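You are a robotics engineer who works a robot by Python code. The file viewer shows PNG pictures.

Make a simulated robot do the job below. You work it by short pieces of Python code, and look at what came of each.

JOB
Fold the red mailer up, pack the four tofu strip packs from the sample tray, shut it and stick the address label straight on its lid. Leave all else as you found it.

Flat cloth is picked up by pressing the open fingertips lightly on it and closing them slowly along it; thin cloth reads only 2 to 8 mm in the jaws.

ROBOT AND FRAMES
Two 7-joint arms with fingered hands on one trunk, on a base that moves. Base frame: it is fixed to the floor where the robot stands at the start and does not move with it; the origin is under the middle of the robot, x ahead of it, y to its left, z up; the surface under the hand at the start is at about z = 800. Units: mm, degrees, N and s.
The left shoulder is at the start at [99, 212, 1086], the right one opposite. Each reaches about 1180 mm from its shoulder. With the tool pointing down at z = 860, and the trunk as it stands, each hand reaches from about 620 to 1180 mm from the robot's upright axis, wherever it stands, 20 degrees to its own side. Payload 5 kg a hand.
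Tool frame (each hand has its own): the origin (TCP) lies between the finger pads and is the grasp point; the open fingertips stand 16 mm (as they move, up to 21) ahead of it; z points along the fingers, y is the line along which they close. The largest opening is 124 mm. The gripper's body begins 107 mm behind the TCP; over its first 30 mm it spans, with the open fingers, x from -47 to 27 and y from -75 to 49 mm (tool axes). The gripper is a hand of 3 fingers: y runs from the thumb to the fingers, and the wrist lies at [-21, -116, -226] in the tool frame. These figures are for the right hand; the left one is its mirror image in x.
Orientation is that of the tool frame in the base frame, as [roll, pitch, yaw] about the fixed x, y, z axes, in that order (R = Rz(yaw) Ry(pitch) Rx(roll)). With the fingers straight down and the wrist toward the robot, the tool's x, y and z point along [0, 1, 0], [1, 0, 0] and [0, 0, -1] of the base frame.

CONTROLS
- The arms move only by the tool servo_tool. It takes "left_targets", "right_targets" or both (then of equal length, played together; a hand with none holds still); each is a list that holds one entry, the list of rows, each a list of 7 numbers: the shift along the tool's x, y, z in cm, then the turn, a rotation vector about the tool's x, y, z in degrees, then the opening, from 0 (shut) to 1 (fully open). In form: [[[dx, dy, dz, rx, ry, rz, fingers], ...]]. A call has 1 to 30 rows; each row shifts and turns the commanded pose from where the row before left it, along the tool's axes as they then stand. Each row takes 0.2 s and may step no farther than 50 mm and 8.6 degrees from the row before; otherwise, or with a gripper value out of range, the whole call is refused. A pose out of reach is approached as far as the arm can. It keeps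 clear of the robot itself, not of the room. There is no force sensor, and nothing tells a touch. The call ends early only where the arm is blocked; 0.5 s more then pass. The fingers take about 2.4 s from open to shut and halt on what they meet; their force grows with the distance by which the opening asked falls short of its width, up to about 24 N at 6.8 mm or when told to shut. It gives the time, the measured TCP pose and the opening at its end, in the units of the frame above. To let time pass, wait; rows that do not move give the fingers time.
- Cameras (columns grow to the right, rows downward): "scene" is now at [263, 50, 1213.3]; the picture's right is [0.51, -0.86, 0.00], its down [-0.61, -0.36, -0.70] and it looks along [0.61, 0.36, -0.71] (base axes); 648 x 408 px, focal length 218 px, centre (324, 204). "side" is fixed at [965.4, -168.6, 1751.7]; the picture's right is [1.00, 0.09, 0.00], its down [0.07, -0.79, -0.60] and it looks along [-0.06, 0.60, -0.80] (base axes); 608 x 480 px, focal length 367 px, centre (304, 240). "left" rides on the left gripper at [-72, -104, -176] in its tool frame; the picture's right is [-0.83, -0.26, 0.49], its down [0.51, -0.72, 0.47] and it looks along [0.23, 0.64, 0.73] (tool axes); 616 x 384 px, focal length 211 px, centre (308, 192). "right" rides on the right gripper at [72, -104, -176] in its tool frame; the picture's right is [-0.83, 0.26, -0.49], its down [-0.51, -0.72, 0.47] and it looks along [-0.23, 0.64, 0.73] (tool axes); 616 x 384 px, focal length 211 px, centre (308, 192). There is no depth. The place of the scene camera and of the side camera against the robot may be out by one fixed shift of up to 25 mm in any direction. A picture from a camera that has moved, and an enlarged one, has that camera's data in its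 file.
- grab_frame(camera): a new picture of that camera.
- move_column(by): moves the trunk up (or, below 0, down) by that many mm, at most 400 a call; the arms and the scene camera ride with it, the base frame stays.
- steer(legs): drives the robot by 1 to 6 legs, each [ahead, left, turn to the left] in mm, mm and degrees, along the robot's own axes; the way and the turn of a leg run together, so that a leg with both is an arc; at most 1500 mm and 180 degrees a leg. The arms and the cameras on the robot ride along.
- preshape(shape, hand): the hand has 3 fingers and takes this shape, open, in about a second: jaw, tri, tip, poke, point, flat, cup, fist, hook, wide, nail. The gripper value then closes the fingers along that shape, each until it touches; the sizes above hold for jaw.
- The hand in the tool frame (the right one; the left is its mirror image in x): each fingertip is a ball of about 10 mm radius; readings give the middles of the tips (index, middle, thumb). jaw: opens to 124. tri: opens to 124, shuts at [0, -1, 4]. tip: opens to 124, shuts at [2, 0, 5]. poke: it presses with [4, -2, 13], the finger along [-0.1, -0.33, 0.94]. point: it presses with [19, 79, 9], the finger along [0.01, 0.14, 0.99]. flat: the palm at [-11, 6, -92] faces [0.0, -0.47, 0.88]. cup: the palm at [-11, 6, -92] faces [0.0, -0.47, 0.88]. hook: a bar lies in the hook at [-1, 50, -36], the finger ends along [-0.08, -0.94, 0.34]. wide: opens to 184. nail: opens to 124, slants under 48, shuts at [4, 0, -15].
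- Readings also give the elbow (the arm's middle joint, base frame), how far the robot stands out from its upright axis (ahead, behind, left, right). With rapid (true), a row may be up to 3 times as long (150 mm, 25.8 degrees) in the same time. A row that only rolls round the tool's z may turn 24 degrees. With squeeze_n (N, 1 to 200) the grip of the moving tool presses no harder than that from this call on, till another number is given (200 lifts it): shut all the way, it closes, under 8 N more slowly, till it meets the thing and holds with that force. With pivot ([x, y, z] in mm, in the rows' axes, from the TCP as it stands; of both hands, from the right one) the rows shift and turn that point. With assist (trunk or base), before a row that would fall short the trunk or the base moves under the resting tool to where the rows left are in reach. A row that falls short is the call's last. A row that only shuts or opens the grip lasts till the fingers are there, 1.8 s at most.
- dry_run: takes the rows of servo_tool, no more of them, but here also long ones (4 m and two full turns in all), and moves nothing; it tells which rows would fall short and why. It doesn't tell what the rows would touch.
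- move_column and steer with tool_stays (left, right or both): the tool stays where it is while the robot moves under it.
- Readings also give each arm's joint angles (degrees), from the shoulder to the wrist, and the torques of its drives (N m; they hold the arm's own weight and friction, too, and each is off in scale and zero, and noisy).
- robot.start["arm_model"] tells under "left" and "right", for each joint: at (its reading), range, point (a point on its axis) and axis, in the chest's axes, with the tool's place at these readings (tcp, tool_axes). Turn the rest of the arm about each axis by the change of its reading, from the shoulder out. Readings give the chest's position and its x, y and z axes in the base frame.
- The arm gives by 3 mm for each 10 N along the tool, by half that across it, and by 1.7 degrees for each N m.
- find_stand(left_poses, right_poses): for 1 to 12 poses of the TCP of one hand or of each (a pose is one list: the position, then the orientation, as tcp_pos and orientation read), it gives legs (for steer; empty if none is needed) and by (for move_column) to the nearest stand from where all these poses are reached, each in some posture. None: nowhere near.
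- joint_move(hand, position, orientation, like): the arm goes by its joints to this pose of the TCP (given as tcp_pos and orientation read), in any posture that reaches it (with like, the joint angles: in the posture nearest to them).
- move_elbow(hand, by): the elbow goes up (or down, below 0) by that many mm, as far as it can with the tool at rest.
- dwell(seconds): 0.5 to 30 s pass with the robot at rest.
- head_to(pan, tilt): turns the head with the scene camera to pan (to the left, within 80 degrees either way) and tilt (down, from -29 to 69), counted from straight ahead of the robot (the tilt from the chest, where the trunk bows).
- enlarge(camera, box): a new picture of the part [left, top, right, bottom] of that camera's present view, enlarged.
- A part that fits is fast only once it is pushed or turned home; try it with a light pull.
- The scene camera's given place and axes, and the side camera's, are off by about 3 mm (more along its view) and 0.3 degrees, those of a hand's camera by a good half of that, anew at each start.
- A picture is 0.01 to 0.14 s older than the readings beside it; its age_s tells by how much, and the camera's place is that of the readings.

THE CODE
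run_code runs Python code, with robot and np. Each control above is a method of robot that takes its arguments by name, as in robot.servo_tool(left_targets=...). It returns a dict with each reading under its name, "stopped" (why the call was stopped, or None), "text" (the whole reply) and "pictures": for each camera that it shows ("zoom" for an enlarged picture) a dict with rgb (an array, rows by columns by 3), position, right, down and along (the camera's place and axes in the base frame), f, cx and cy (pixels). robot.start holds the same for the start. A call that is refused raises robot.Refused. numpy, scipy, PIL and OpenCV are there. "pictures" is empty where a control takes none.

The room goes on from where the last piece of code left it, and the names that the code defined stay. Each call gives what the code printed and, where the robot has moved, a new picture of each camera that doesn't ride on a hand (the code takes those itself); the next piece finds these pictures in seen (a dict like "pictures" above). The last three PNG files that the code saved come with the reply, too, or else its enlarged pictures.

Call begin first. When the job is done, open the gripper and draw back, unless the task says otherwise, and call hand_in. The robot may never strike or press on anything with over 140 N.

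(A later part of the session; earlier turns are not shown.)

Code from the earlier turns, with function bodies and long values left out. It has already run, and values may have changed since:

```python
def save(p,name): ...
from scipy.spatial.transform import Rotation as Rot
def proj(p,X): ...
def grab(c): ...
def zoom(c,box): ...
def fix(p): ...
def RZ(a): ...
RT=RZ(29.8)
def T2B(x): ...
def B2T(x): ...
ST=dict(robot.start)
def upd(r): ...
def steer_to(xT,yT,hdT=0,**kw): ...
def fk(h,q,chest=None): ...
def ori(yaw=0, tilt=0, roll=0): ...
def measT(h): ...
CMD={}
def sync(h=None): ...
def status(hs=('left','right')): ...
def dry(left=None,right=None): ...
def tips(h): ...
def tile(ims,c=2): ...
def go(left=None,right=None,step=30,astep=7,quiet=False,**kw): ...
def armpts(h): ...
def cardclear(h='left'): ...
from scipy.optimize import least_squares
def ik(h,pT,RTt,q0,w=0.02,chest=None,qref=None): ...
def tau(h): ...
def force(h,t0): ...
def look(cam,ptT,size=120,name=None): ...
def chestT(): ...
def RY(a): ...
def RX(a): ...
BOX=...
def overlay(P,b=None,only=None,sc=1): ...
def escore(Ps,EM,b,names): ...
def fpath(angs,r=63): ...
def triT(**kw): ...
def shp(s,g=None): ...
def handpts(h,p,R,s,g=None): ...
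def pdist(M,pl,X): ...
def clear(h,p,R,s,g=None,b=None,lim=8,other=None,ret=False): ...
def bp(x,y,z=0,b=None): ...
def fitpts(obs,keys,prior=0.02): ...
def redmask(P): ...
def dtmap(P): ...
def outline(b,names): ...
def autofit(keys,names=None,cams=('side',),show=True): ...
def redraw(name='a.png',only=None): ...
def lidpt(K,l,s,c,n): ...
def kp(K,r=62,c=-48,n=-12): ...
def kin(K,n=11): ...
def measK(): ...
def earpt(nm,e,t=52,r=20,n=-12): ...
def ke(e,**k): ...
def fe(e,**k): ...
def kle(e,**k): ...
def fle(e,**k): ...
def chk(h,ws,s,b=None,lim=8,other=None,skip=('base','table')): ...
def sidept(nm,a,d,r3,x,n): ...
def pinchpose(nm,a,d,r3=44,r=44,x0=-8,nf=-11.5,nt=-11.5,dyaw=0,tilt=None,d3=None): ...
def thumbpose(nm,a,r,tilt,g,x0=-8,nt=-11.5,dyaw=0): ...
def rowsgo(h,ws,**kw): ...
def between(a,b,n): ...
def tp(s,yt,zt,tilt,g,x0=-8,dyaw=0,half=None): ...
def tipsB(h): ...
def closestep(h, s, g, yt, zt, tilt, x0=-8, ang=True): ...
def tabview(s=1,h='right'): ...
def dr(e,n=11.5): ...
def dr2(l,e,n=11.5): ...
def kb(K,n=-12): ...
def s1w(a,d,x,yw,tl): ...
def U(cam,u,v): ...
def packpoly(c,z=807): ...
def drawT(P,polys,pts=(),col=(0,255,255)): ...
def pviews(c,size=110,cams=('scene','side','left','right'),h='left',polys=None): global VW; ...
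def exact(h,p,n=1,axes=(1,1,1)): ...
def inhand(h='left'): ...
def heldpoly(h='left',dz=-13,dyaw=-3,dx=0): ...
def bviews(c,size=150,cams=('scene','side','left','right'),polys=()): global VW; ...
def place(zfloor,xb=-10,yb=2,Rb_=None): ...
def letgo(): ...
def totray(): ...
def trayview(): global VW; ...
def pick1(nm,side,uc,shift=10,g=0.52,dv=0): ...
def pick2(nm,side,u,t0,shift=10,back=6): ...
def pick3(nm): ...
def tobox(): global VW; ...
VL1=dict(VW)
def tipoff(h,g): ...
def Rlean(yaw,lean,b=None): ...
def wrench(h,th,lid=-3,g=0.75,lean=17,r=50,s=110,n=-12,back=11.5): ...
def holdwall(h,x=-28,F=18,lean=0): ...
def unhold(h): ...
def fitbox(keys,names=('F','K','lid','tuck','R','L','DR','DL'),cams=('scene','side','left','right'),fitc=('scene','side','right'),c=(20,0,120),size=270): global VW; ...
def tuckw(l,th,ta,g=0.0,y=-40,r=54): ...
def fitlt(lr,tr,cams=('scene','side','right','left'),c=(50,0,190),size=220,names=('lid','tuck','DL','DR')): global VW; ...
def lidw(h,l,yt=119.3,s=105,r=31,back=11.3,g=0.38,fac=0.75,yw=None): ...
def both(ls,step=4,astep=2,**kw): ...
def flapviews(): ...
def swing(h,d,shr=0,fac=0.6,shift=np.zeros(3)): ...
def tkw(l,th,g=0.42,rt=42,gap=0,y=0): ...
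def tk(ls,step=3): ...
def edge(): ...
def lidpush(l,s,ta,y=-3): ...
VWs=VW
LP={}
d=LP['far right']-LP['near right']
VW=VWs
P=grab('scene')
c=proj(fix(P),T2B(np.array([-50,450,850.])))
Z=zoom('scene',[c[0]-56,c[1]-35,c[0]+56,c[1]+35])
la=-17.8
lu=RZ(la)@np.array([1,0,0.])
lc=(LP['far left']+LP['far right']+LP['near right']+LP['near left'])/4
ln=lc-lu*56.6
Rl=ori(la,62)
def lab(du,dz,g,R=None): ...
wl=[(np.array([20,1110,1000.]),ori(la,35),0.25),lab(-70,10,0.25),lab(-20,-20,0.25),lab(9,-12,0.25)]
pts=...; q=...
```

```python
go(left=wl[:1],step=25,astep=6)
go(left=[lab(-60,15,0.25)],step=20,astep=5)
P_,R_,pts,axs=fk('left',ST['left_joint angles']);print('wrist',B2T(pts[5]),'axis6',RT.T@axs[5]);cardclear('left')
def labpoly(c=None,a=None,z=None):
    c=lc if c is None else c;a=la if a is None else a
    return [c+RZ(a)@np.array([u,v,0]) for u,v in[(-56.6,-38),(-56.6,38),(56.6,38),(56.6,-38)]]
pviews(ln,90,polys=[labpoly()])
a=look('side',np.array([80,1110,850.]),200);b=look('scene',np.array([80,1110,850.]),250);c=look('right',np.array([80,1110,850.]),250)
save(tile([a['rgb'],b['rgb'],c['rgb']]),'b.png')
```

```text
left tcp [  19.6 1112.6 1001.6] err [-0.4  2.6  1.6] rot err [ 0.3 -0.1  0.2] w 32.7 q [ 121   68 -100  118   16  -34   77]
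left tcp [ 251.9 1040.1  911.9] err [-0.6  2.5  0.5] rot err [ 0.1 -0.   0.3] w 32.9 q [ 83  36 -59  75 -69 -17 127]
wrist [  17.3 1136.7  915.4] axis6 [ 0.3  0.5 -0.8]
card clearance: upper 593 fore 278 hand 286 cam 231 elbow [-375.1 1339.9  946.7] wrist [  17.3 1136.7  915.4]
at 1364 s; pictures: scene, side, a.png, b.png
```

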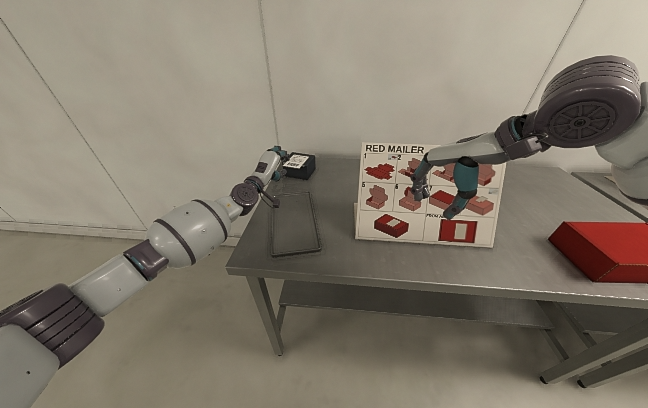

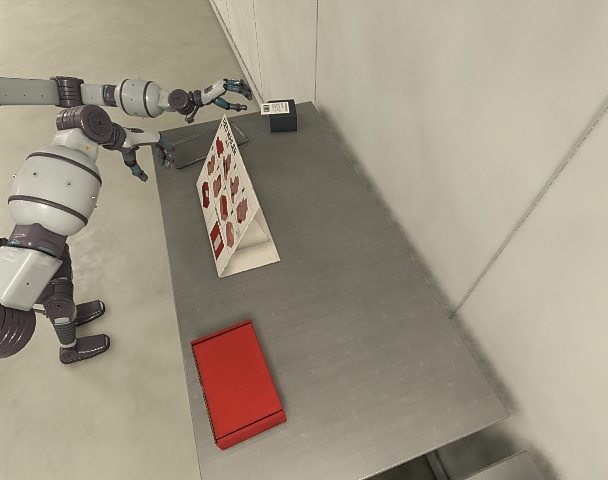

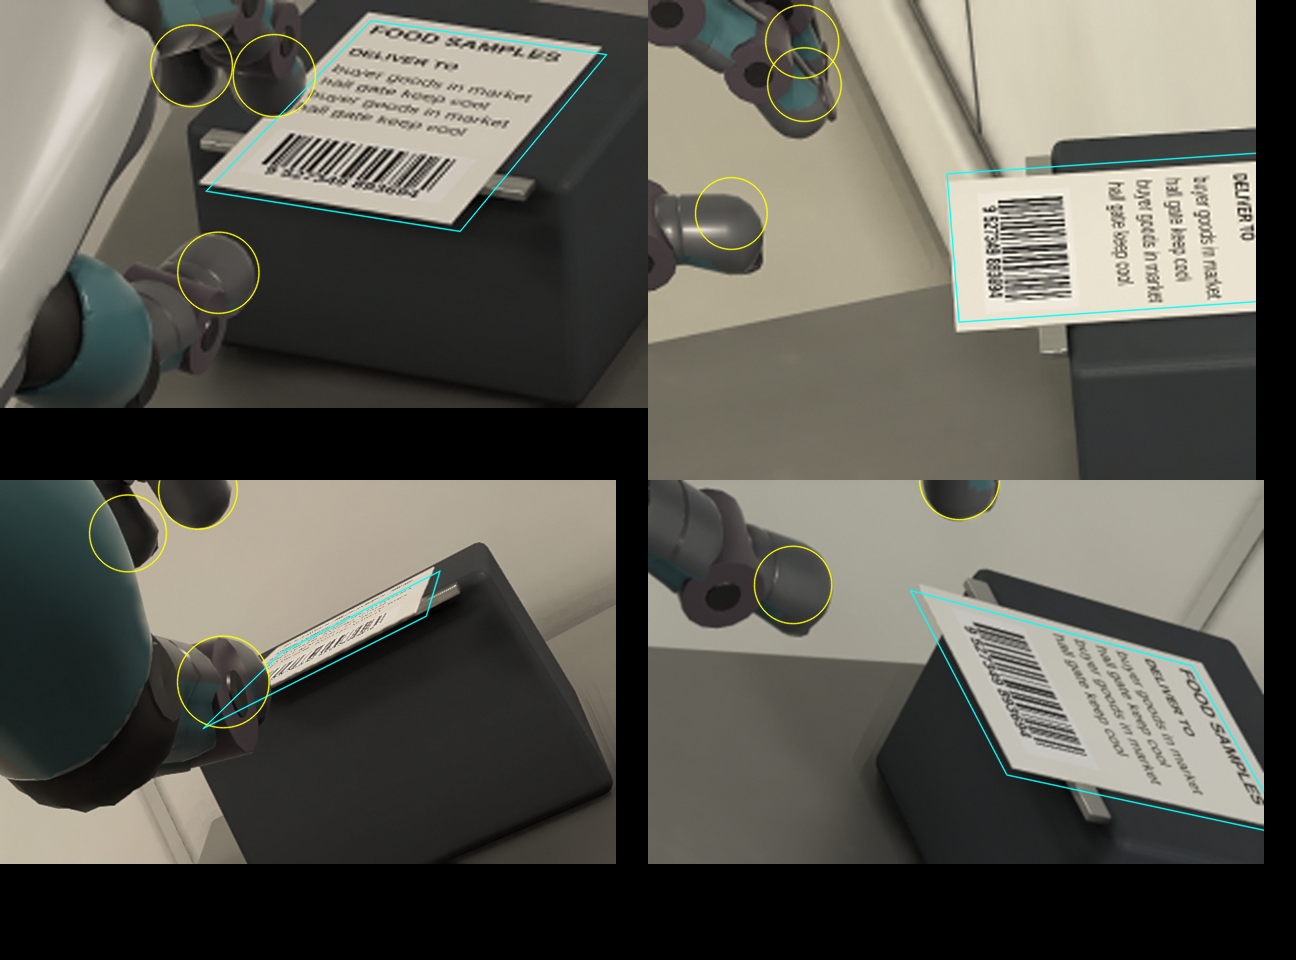

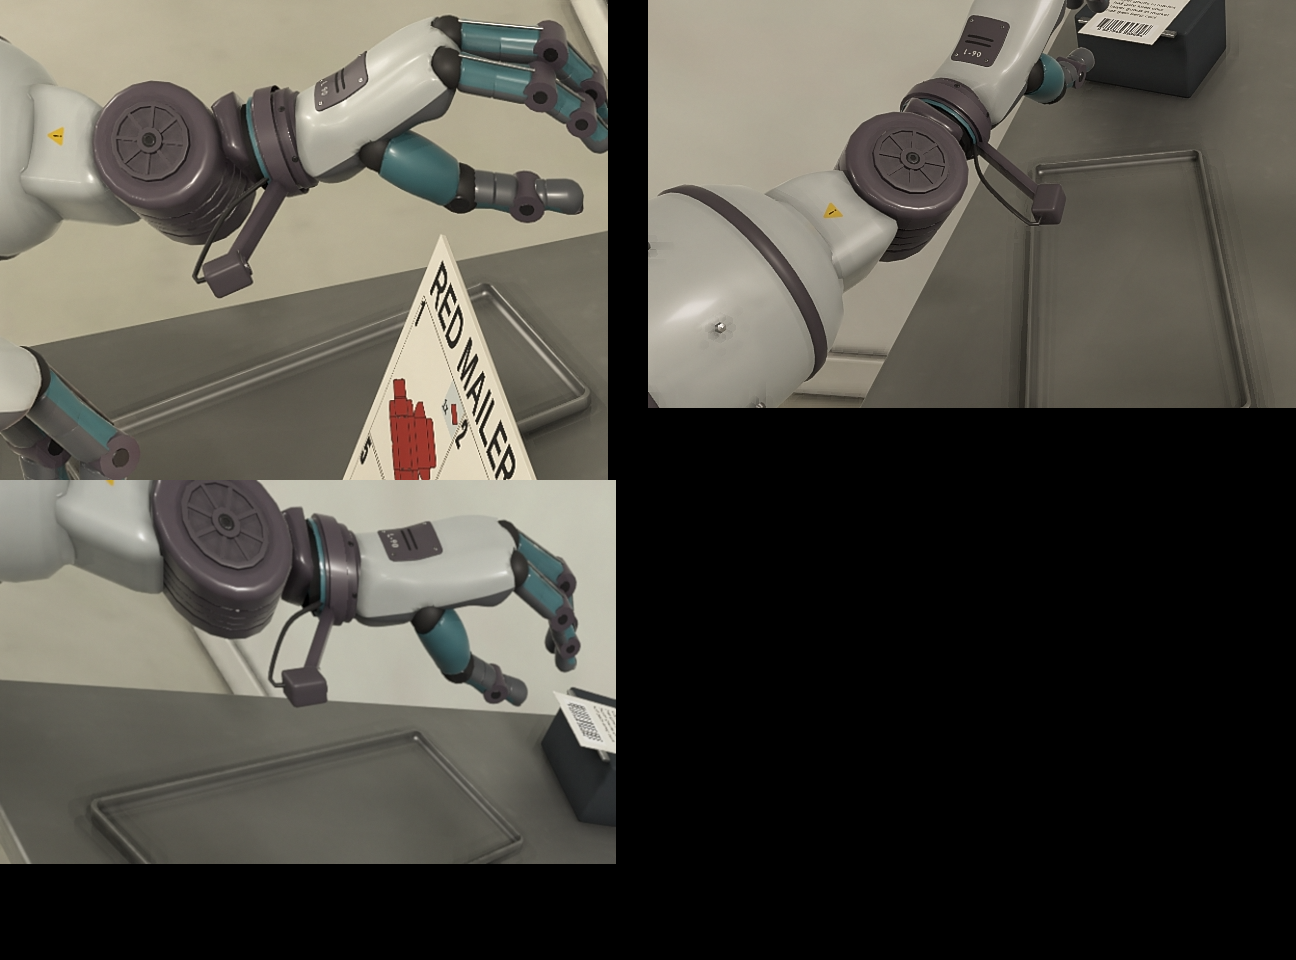

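```python
pts={'near right':dict(scene=(453,224),left=(416,613),right=(1013,769)),
'near left':dict(scene=(199,182),right=(921,584),side=(947,181)),
'far right':dict(scene=(601,46),left=(434,567)),
'far left':dict(scene=(366,12),right=(1203,662)),
'bar right front':dict(scene=(527,187),left=(457,586),right=(1097,816))}
for k,v in pts.items():
    print(k,*triT(**{c:U(c,*uv) for c,uv in v.items()}))
print('left+right',triT(left=U('left',416,613),right=U('right',1013,769)))
r=upd(robot.move_elbow(hand='left',by=90));print(r['stopped'],armpts('left')[3:6],ST['left_joint angles']);status(['left'])
```

```text
near right [293.3 987.2 874.2] [0.7, 0.6, 0.6]
near left [ 314.6 1057.9  874.2] [2.2, 2.1, 3.3]
far right [398.3 952.4 875.6] [0.2, 0.2]
far left [ 431.5 1026.1  871.6] [0.3, 0.3]
bar right front [315.1 968.1 873.3] [0.9, 0.5, 0.7]
left+right (array([293.6, 986.9, 874.3]), [0.5, 0.5])
None [[-345.3 1363.4 1031.4]
 [-216.5 1310.9  988. ]
 [  17.2 1137.2  914.4]] [98.2, 39.9, -85.3, 75.2, -64.6, -30.0, 140.7]
left tcp [ 253.3 1039.8  911.9] err [0.8 2.1 0.5] rot err [ 0.1 -0.1  0.1] w 32.9 q [ 98  40 -85  75 -65 -30 141]
at 1366 s; pictures: scene, side
```

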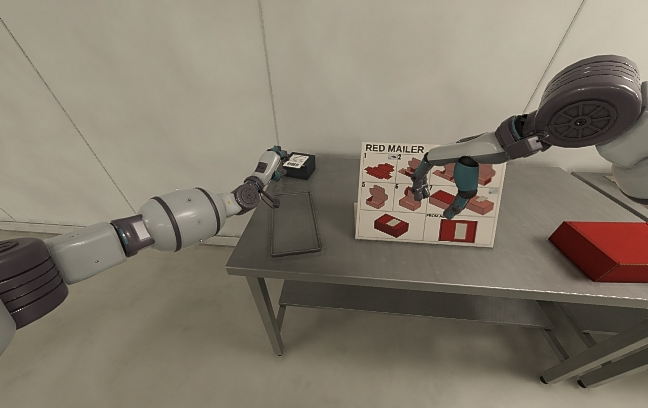

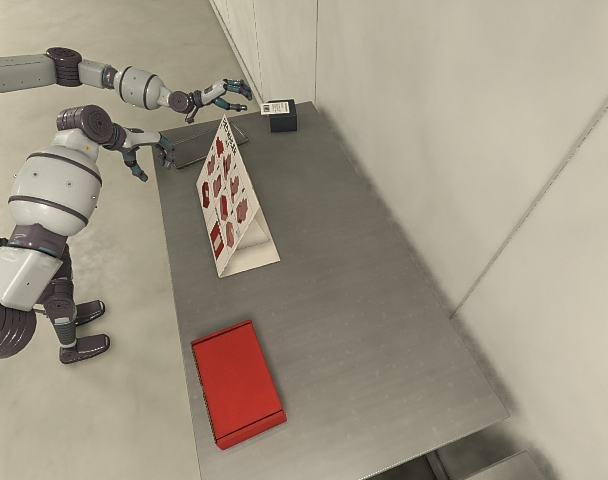

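```python
la=-18.2;lu=RZ(la)@np.array([1,0,0.]);lv=RZ(la)@np.array([0,1,0.]);ln=np.array([304.5,1023,874.5]);lc=ln+lu*56.6
Rl=ori(la,63)
go(left=[lab(-28,-15,0.22)],step=12,astep=4)
w=lab(-28,-15,0.22);exact('left',w[0]);OFL=CMD['left'][0]-w[0]
w=lab(11,-15,0.22);go(left=[(w[0]+OFL,)],step=8)
P_,R_,pts,axs=fk('left',ST['left_joint angles']);print('wrist',B2T(pts[5]),'axis6',RT.T@axs[5],armpts('left')[3])
print([((t-ln)@lu,(t-ln)@lv,t[2]-ln[2]) for t in tips('left')])
pviews(ln+lu*15,70,polys=[labpoly()])
```

```text
left tcp [ 283.3 1031.2  881.7] err [-1.   1.5  0.2] rot err [-0.2  0.1 -0.1] w 28.5 q [ 97  34 -86  65 -76 -30 153]
exact left [0.1 0.1 0. ]
left tcp [ 319.6 1019.1  882.8] err [-2.7  3.1  1.5] rot err [-0.2  0.1 -0.1] w 28.5 q [ 99  29 -86  55 -82 -29 161]
wrist [  85.4 1117.8  879.8] axis6 [ 0.4  0.9 -0.3] [-301.8 1283.6 1016.9]
[(np.float64(30.705820618503466), np.float64(-7.927923380040047), np.float64(27.22360193891359)), (np.float64(30.609810865923873), np.float64(16.070420955000536), np.float64(26.64892698362496)), (np.float64(7.594777795756374), np.float64(0.866240472895763), np.float64(-14.670936867151227))]
at 1369 s; pictures: scene, side, a.png
```

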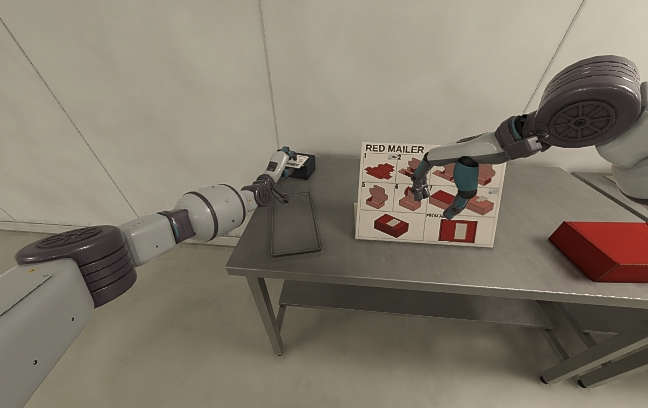

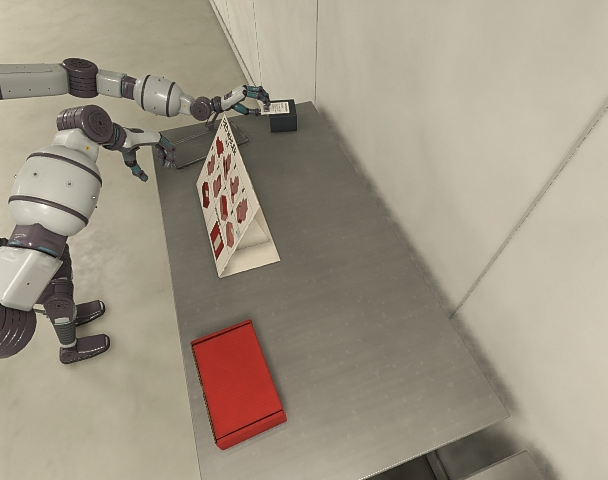

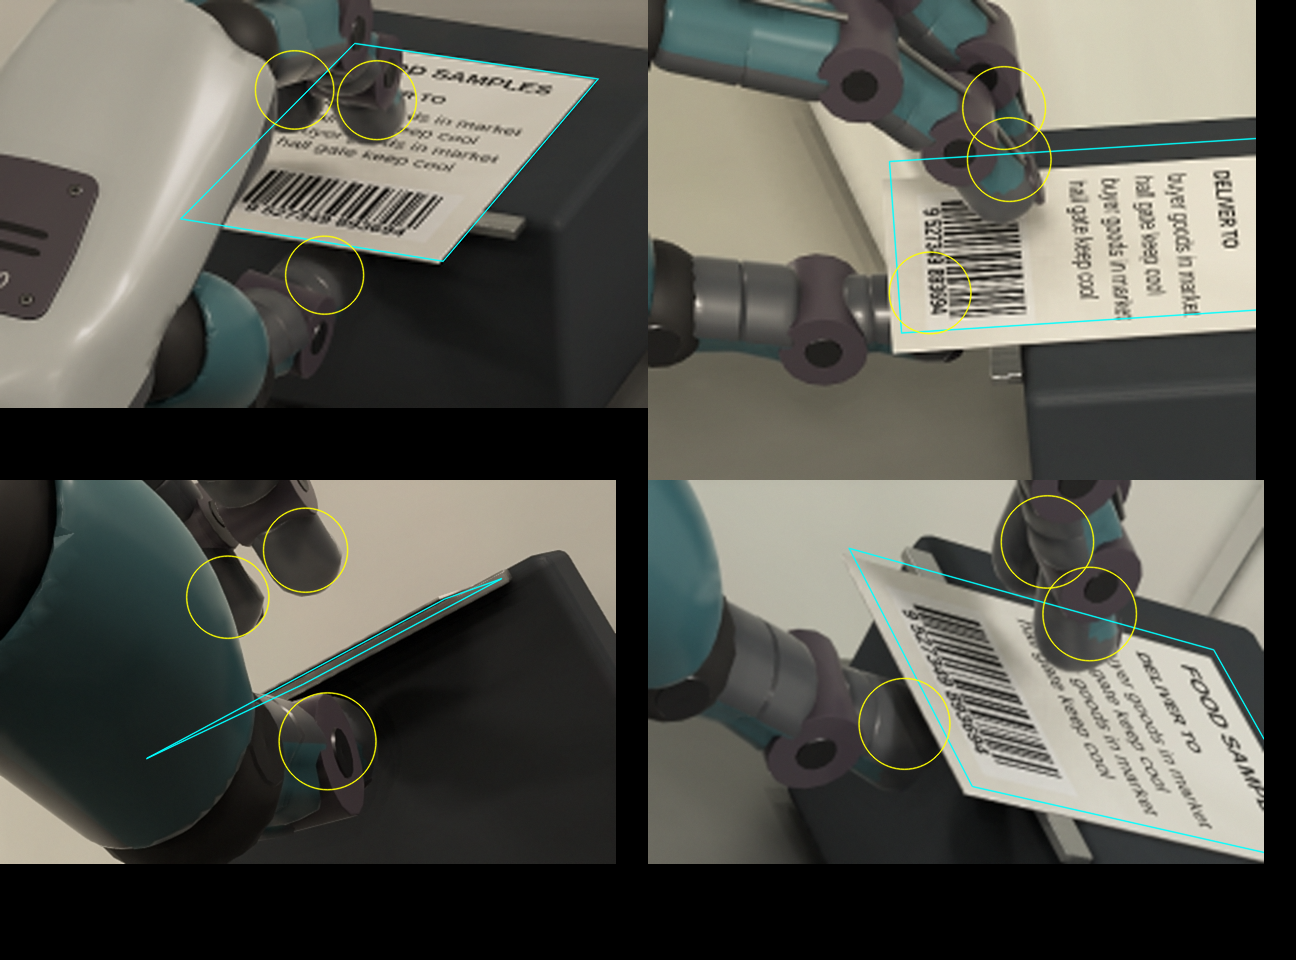

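```python
tL0=tau('left')
go(left=[(CMD['left'][0]+lu*3,),(CMD['left'][0]+lu*3+[0,0,9],)],step=2)
print(force('left',tL0),[((t-ln)@lu,(t-ln)@lv,t[2]-ln[2]) for t in tips('left')])
pviews(ln+lu*40,85,polys=[labpoly()])
```

```text
left tcp [ 324.1 1017.1  891.4] err [-1.   2.1  1.1] rot err [-0.2  0.1 -0.1] w 28.4 q [ 99  28 -86  55 -82 -28 161]
[-0.3  0.   0.3] [(np.float64(35.60627830211335), np.float64(-8.423417568855614), np.float64(35.82360193891361)), (np.float64(35.51026854953372), np.float64(15.57492676618508), np.float64(35.24892698362498)), (np.float64(12.495235479366254), np.float64(0.37074628408019766), np.float64(-6.070936867151204))]
at 1370 s; pictures: scene, side, a.png
```

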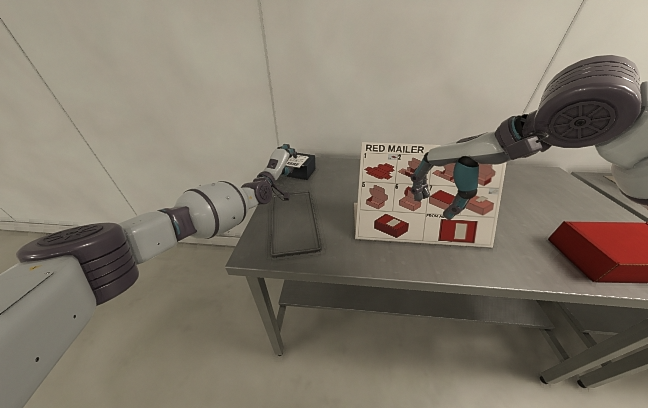

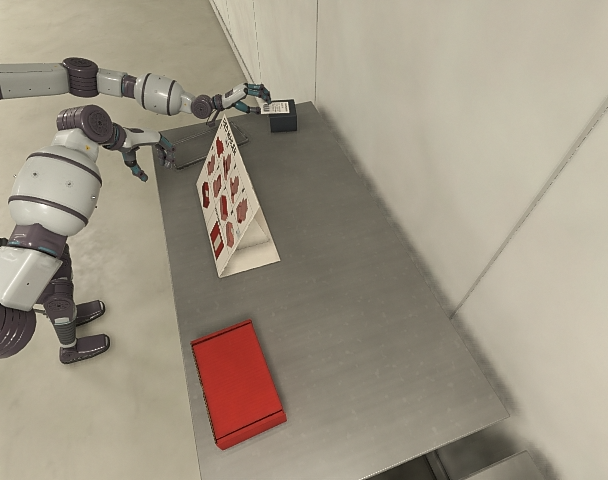

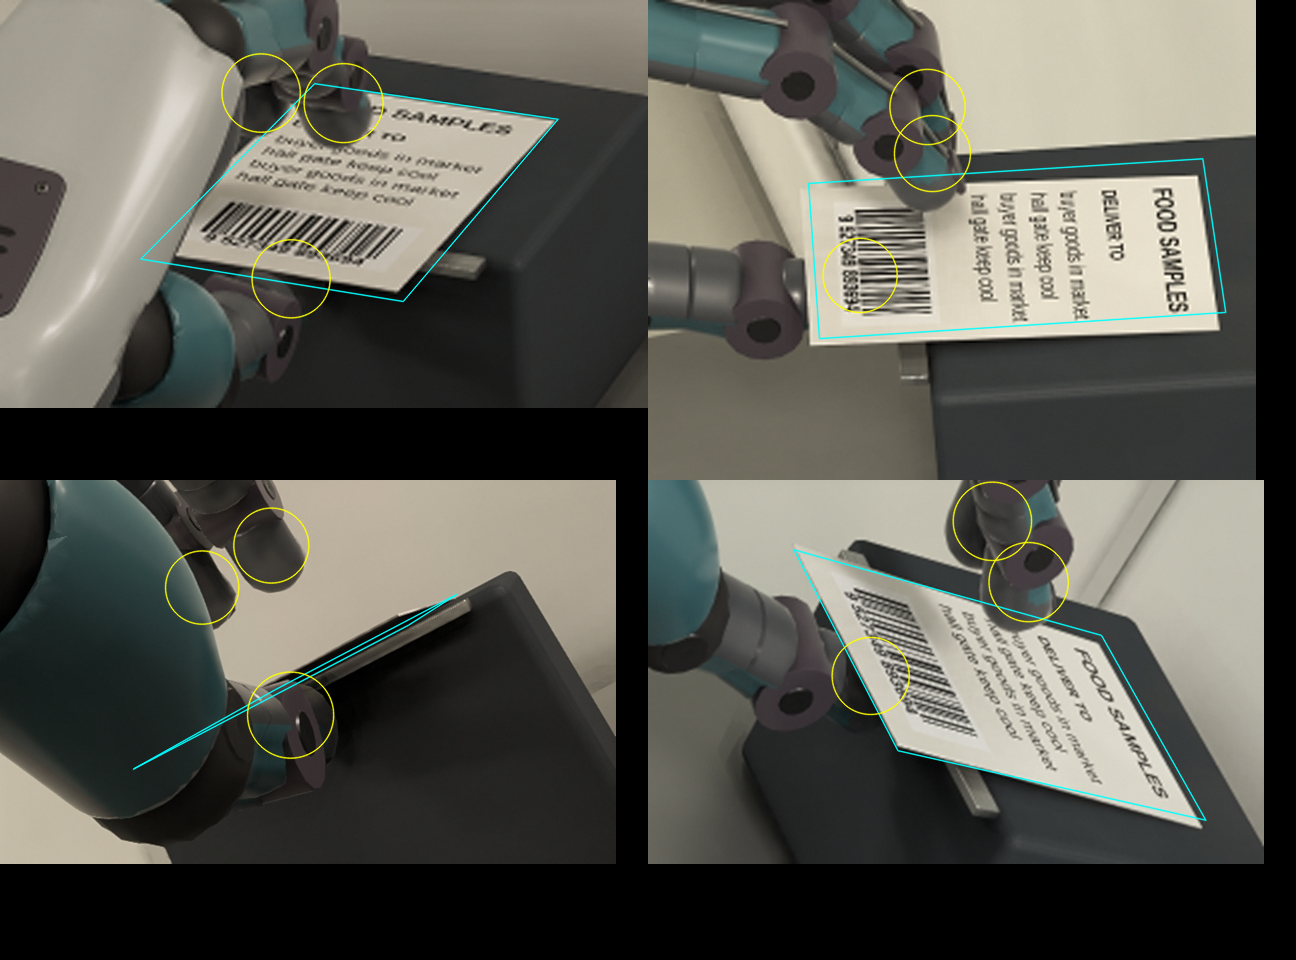

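```python
p=CMD['left'][0]
go(left=[(p-lu*2+[0,0,3],None,0.15),(p-lu*3.5+[0,0,6],None,0.09),(None,)],step=2,squeeze_n=10)
print([((t-ln)@lu,(t-ln)@lv,t[2]-ln[2]) for t in tips('left')])
go(left=[(None,None,0.0),(None,),(None,)],squeeze_n=10)
print([((t-ln)@lu,(t-ln)@lv,t[2]-ln[2]) for t in tips('left')],force('left',tL0),ST['left_fingertips'])
pviews(ln+lu*40+[0,0,10],85,polys=[labpoly()])
```

```text
left tcp [ 320.  1018.4  896.2] err [-1.8  2.3 -0.1] rot err [-0.2  0.1 -0.1] w 13.6 q [100  30 -87  57 -80 -28 159]
[(np.float64(26.19436187715776), np.float64(-8.580478319557733), np.float64(32.34443056119892)), (np.float64(27.184019482669818), np.float64(15.121875988184144), np.float64(33.46200744630346)), (np.float64(12.079219967481313), np.float64(0.2626886756092222), np.float64(8.986109423640983))]
left tcp [ 321.  1018.3  897.9] err [-0.8  2.2  1.6] rot err [-0.2 -0.  -0.1] w 0.0 q [100  30 -87  57 -80 -28 159]
[(np.float64(23.796713693978422), np.float64(-6.684395744426241), np.float64(28.12749249393903)), (np.float64(23.929088331983248), np.float64(15.817454043888691), np.float64(28.674514485563122)), (np.float64(15.810349206735975), np.float64(1.279090303415567), np.float64(13.656456862625646))] [ 2.4 -0.1 -1.3] [[-7.4, 7.2, 3.8], [15.1, 7.8, 3.6], [0.6, -9.3, 3.2]]
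at 1373 s; pictures: scene, side, a.png
```

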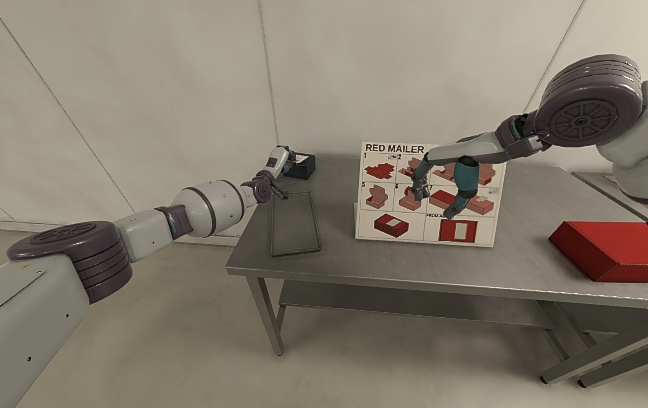

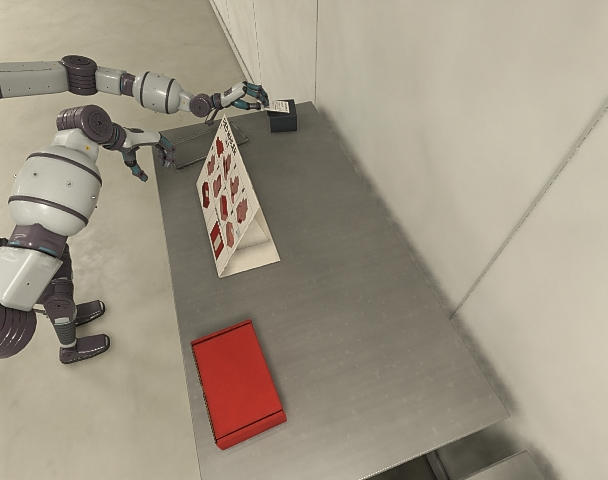

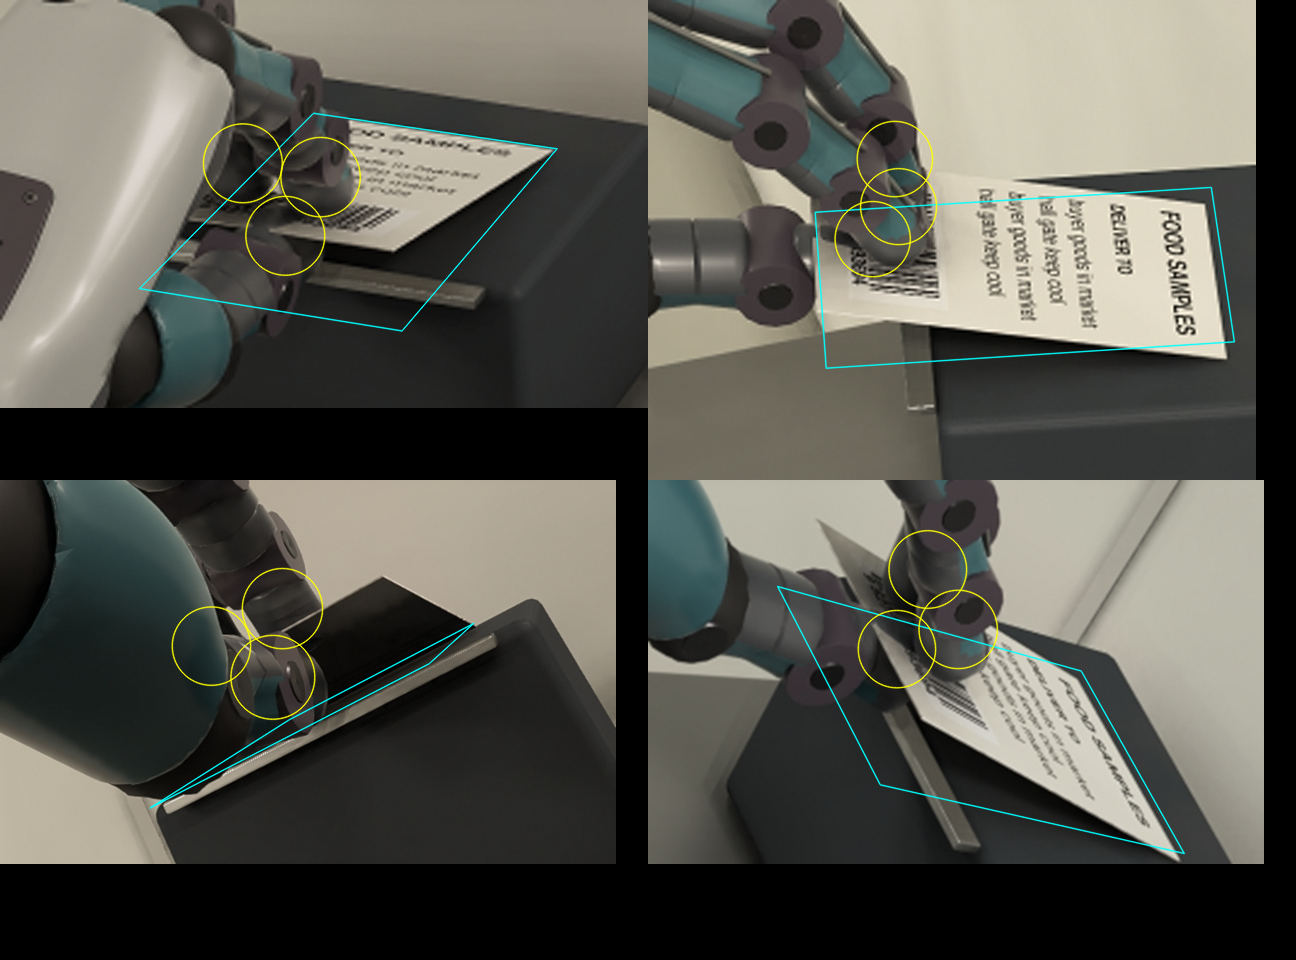

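```python
p=CMD['left'][0]
go(left=[(p+lu*3+[0,0,12],),(p+lu*7+[0,0,24],),(p+lu*7+[0,0,45],)],step=4);print(force('left',tL0),ST['left_fingertips'])
go(left=[(p-lu*20+[0,0,70],)],step=10)
pp,RR_=measT('left');cc=pp+RR_[:,2]*45
pviews(cc,100,polys=[])
```

```text
left tcp [ 327.2 1016.3  940.4] err [-1.2  2.3 -0.9] rot err [-0.2 -0.   0. ] w 0.0 q [102  30 -84  59 -76 -25 154]
[ 1.2 -0.2  0.4] [[-8.1, 7.1, 5.2], [14.9, 7.2, 4.7], [0.6, -9.3, 3.2]]
left tcp [ 300.5 1024.4  966.3] err [-2.3  2.   0. ] rot err [-0.2 -0.  -0.1] w 0.0 q [102  35 -84  68 -66 -25 144]
at 1378 s; pictures: scene, side, a.png
```

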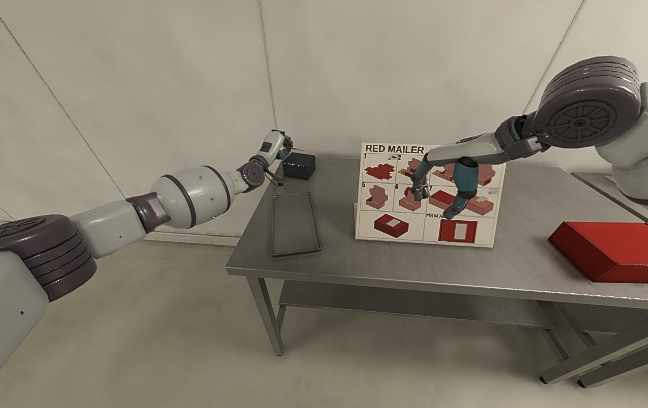

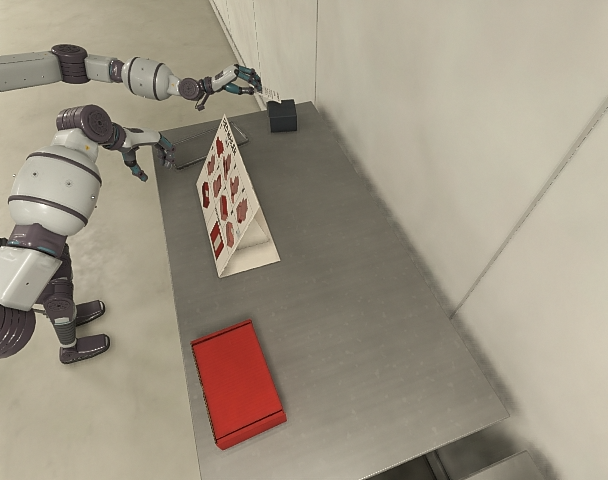

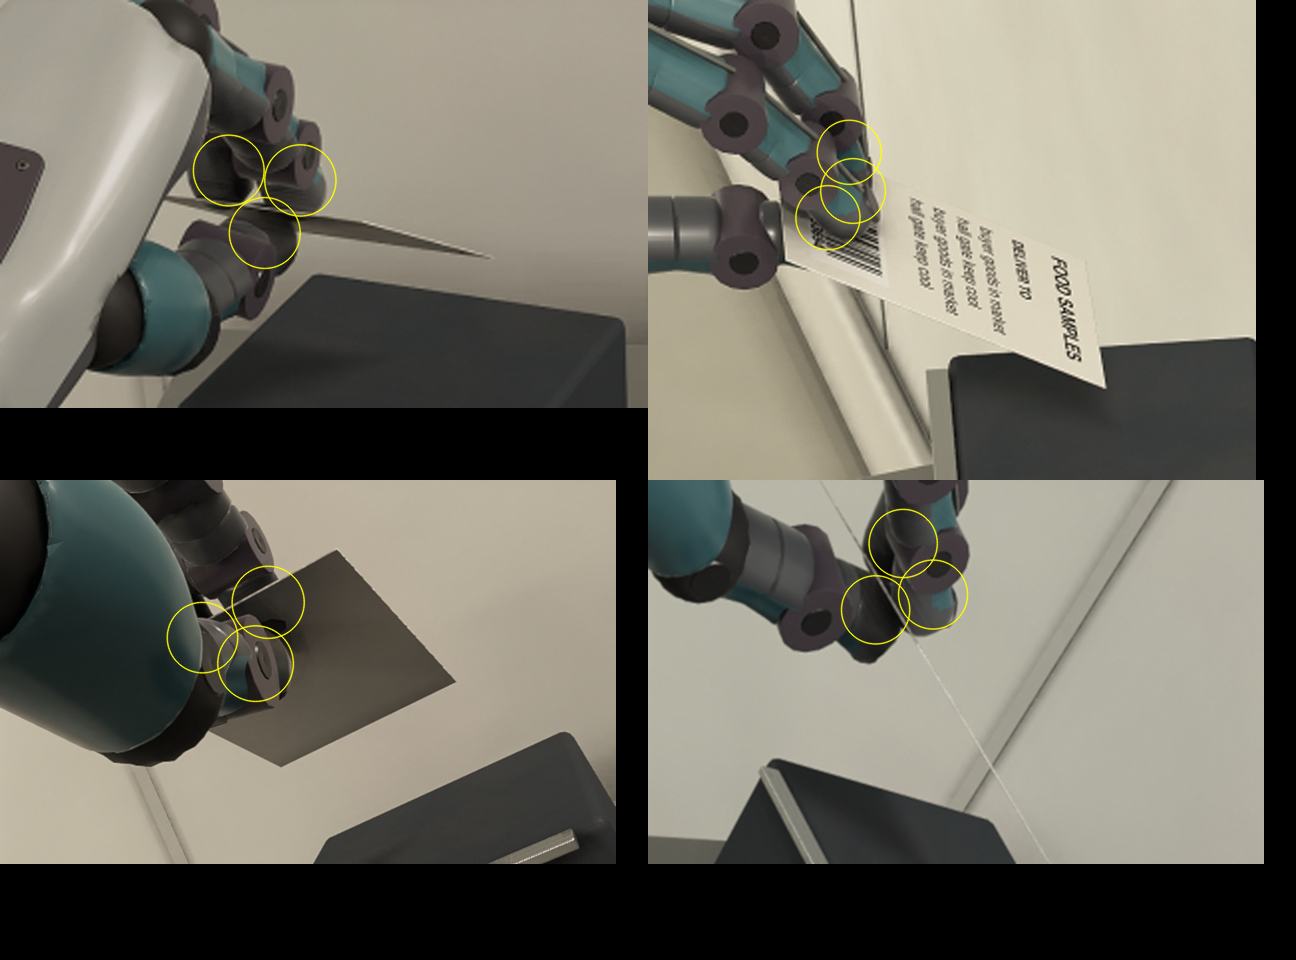

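```python
LC={'nr':(-56.6,-38),'nl':(-56.6,38),'fl':(56.6,38),'fr':(56.6,-38)}
def fitlabel(obs,x0,wts={'side':0.35}):
    def f(x):
        R=Rot.from_euler('xyz',x[3:],degrees=True).as_matrix();o=[]
        for cam,d in obs.items():
            P=VW[cam]
            for k,uv in d.items():
                X=T2B(x[:3]+R@np.array([*LC[k],0]));dep=(X-np.array(P['position']))@np.array(P['along'])
                o+=list((proj(P,X)-np.array(U(cam,*uv)))*dep/P['f']*wts.get(cam,1))
        return np.array(o)
    s=least_squares(f,x0);print('label',s.x,'res',s.fun);return s.x
xl=fitlabel({'left':dict(nr=(337,550),fr=(456,682),fl=(282,767)),'scene':dict(fr=(492,258),nr=(363,223)),'side':dict(nr=(785,259),fr=(1106,388),fl=(1085,258))},np.r_[cc,0,30,la])
pp,RR_=measT('left');Rlab=Rot.from_euler('xyz',xl[3:],degrees=True).as_matrix()
LABp=RR_.T@(xl[:3]-pp);LABR=RR_.T@Rlab;print(LABp,LABR)
print('pinch in label',Rlab.T@(pp+RR_@np.array([0,0,4])-xl[:3]))
def labnow():
    p,R=measT('left');return [p+R@(LABp+LABR@np.array([*LC[k],0])) for k in('nr','nl','fl','fr')]
save(tile([drawT(VW[k],[labnow()]) for k in VW]),'a.png')
```

```text
label [ 333.  1014.9  944.7    0.8   28.1  -17. ] res [ 0.8  0.4  1.5  0.5 -0.5  0.6  0.5 -0.5 -0.5 -0.2 -0.2 -1.7 -0.3 -1.9 -0.2 -1.7]
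[ 1.2 -3.9 40. ] [[ 0.  1. -0.]
 [-0.  0.  1.]
 [ 1. -0.  0.]]
pinch in label [-36.1  -0.4   3.2]
at 1378 s; pictures: a.png
```

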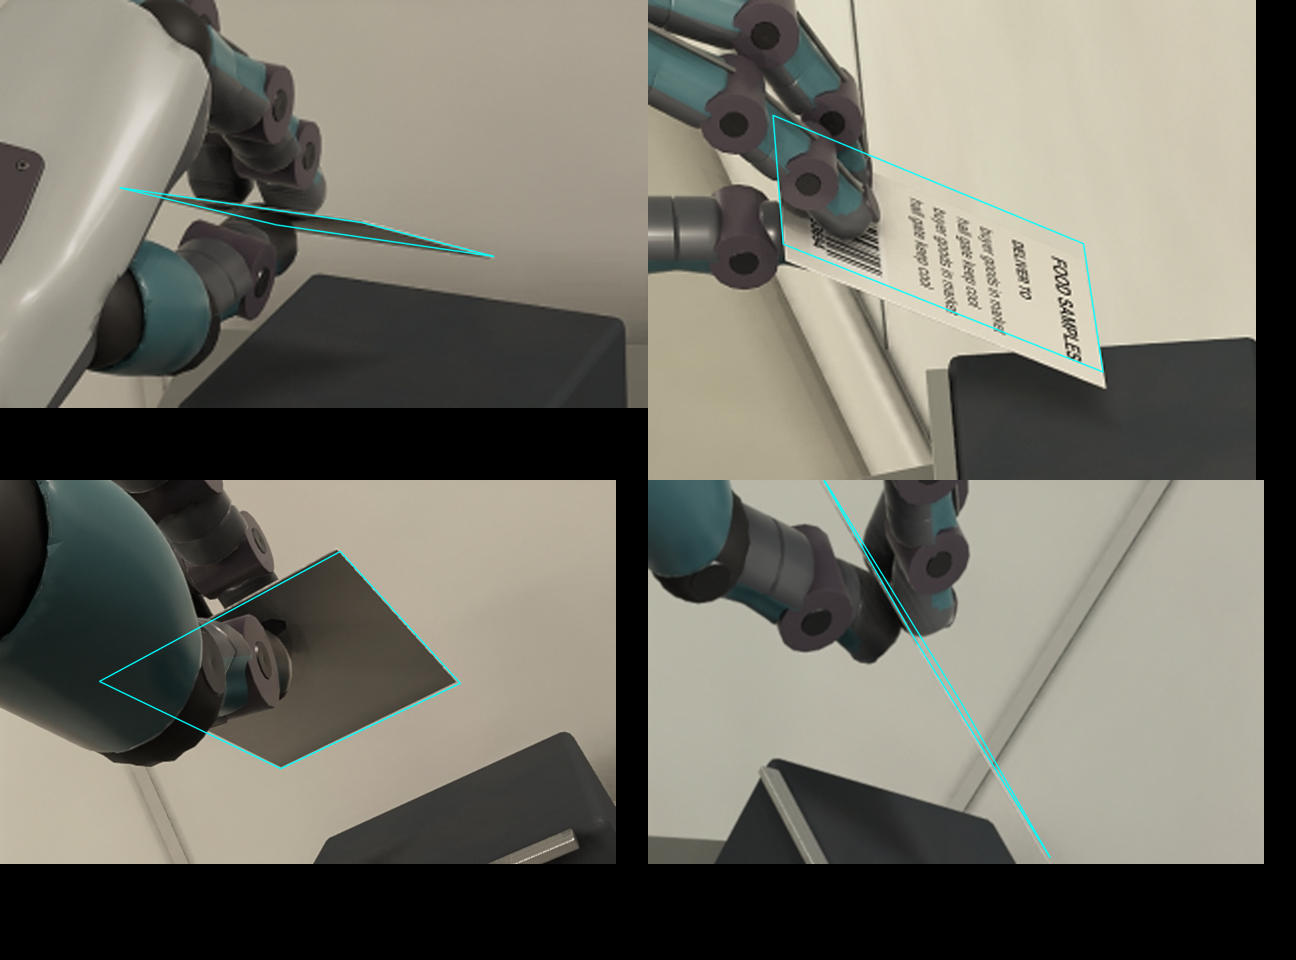

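```python
wl=[(np.array([200,1050,1000.]),ori(-18,58)),(np.array([60,1060,1010.]),ori(-15,52))]
dry(left=wl);go(left=wl,step=15,astep=4)
steer_to(-885,876,0);sync()
wl=[(np.array([-150,1000,1010.]),ori(-15,50))]
dry(left=wl);go(left=wl,step=15,astep=4)
cardclear('left');print([X.round() for X in labnow()]);status()
print(ST['left_fingertips'])
```

```text
every row is in reach
left fingertips at the last pose, as now bent (base frame): [[445.0, 1068.0, 1013.0], [439.0, 1090.0, 1014.0], [432.0, 1073.0, 1002.0]]
left tcp [  58.7 1063.2 1010.8] err [-1.3  3.2  0.8] rot err [0.1 0.2 0.3] w 0.0 q [ 116   61 -100  116  -19  -42  106]
stand [-883.5  873.5    0. ] 0.09999999999999787 None
every row is in reach
left fingertips at the last pose, as now bent (base frame): [[294.0, 909.0, 1012.0], [288.0, 932.0, 1013.0], [281.0, 914.0, 1001.0]]
left tcp [-151.7  999.7 1009. ] err [-1.7 -0.3 -1. ] rot err [-0.1 -0.1  0. ] w 0.0 q [ 116   62 -101  133  -15  -58   99]
card clearance: upper 820 fore 440 hand 250 cam 417 elbow [-546.3 1489.5 1145.9] wrist [-386.  1084.4 1065.5]
[array([-175.,  967., 1017.]), array([-156., 1040., 1018.]), array([ -73., 1020.,  944.]), array([-92., 947., 942.])]
left tcp [-151.7  999.7 1009. ] err [-1.7 -0.3 -1. ] rot err [-0.1 -0.1  0. ] w 0.0 q [ 116   62 -101  133  -15  -58   99]
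right tcp [-246.5  642.7 1031.5] err [-2.3  0.3  0.7] rot err [-0.1 -0.  -0. ] w 52.3 q [102  67 -55 126  76 -74  28]
[[-9.3, 5.9, 3.6], [14.9, 7.2, 4.7], [-1.0, -9.0, 2.6]]
at 1386 s; pictures: scene, side
```

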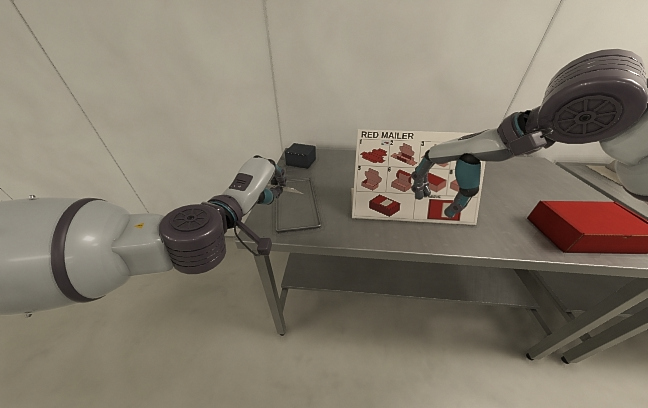

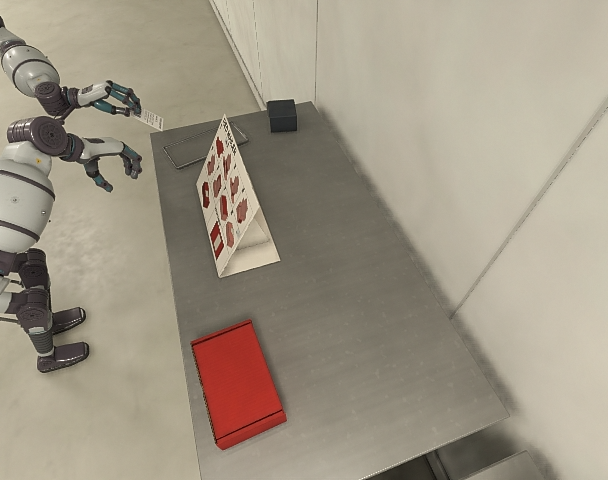

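```python
steer_to(-885,60,0);sync();status()
VW={k:look(k,bp(0,0,70),230) for k in ('scene','side','right')}
autofit(['x','y','yaw'],['F','lid','R','L','R2','L2'],('scene','side','right'))
def layw(al,xf=56.5,y=-16,dz=0,dyaw=0,droll=0):
    Rl_=RZ(BOX['yaw']+dyaw)@RY(al)@RX(droll)
    zf=78.8-(76-xf)*np.tan(np.radians(1.8))
    c=bp(xf,y,zf+dz)-Rl_[:,0]*56.6
    R=Rl_@LABR.T;return (c-R@LABp,R)
BOX['lid']=91.3
for al in(28,24,21,18):
    w=layw(al);print(al,clear('left',w[0],w[1],'jaw',0.0,lim=20))
gP=0.2;oP=tipoff('right',gP)
Rpr=Rlean(90-9.5,10);print([(RZ(-BOX['yaw'])@Rpr@oP[k]).round(1) for k in 'imt'])
ppr=bp(52,-16,93)-Rpr@(oP['i']+oP['t'])/2
w=layw(24);print(clear('right',ppr,Rpr,'jaw',gP,lim=20,other=('left',w[0],w[1],'jaw',0.12)))
dry(left=[layw(26,dz=40),layw(24),(layw(24)[0]-[60,0,0],)],right=[(ppr+[0,-80,100],Rpr),(ppr+[0,0,40],Rpr),(ppr,Rpr)])
pp,RR_=measT('left');VW={k:look(k,pp+RR_[:,2]*45,100) for k in ('scene','side','left','right')}
save(tile([drawT(VW[k],[labnow()]) for k in VW]),'a.png')
```

```text
stand [-890.9   71.4    0. ] -0.40000000000000213 None
left tcp [-158.6  195.3 1009.8] err [0. 0. 0.] rot err [0. 0. 0.] w 0.0 q [ 116   62 -101  133  -15  -58   99]
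right tcp [-255.  -160.6 1031.9] err [0. 0. 0.] rot err [0. 0. 0.] w 52.3 q [102  67 -55 126  76 -74  28]
{'x': -127.5, 'y': 43.3, 'yaw': -1.3} inliers 0.6
28 {}
24 {'F': (18.7, 't2')}
21 {'F': (11.7, 't2'), 'lid': (15.7, 't2'), 'tuck': (16.4, 't2')}
18 {'F': (4.8, 't2'), 'lid': (9.6, 't2'), 'tuck': (9.6, 't2')}
[array([-3.9, 21.6, -6.8]), array([19.3, 18.2, -1.7]), array([ -2.8, -21.2,  -4.6])]
{'K': (7.7, 'm3'), 'lid': (3.3, 'i3')}
every row is in reach
left fingertips at the last pose, as now bent (base frame): [[718.0, 34.0, 925.0], [707.0, 55.0, 926.0], [708.0, 37.0, 911.0]]
right fingertips at the last pose, as now bent (base frame): [[818.0, 140.0, 894.0], [840.0, 149.0, 898.0], [849.0, 75.0, 894.0]]
at 1393 s; pictures: scene, side, a.png
```

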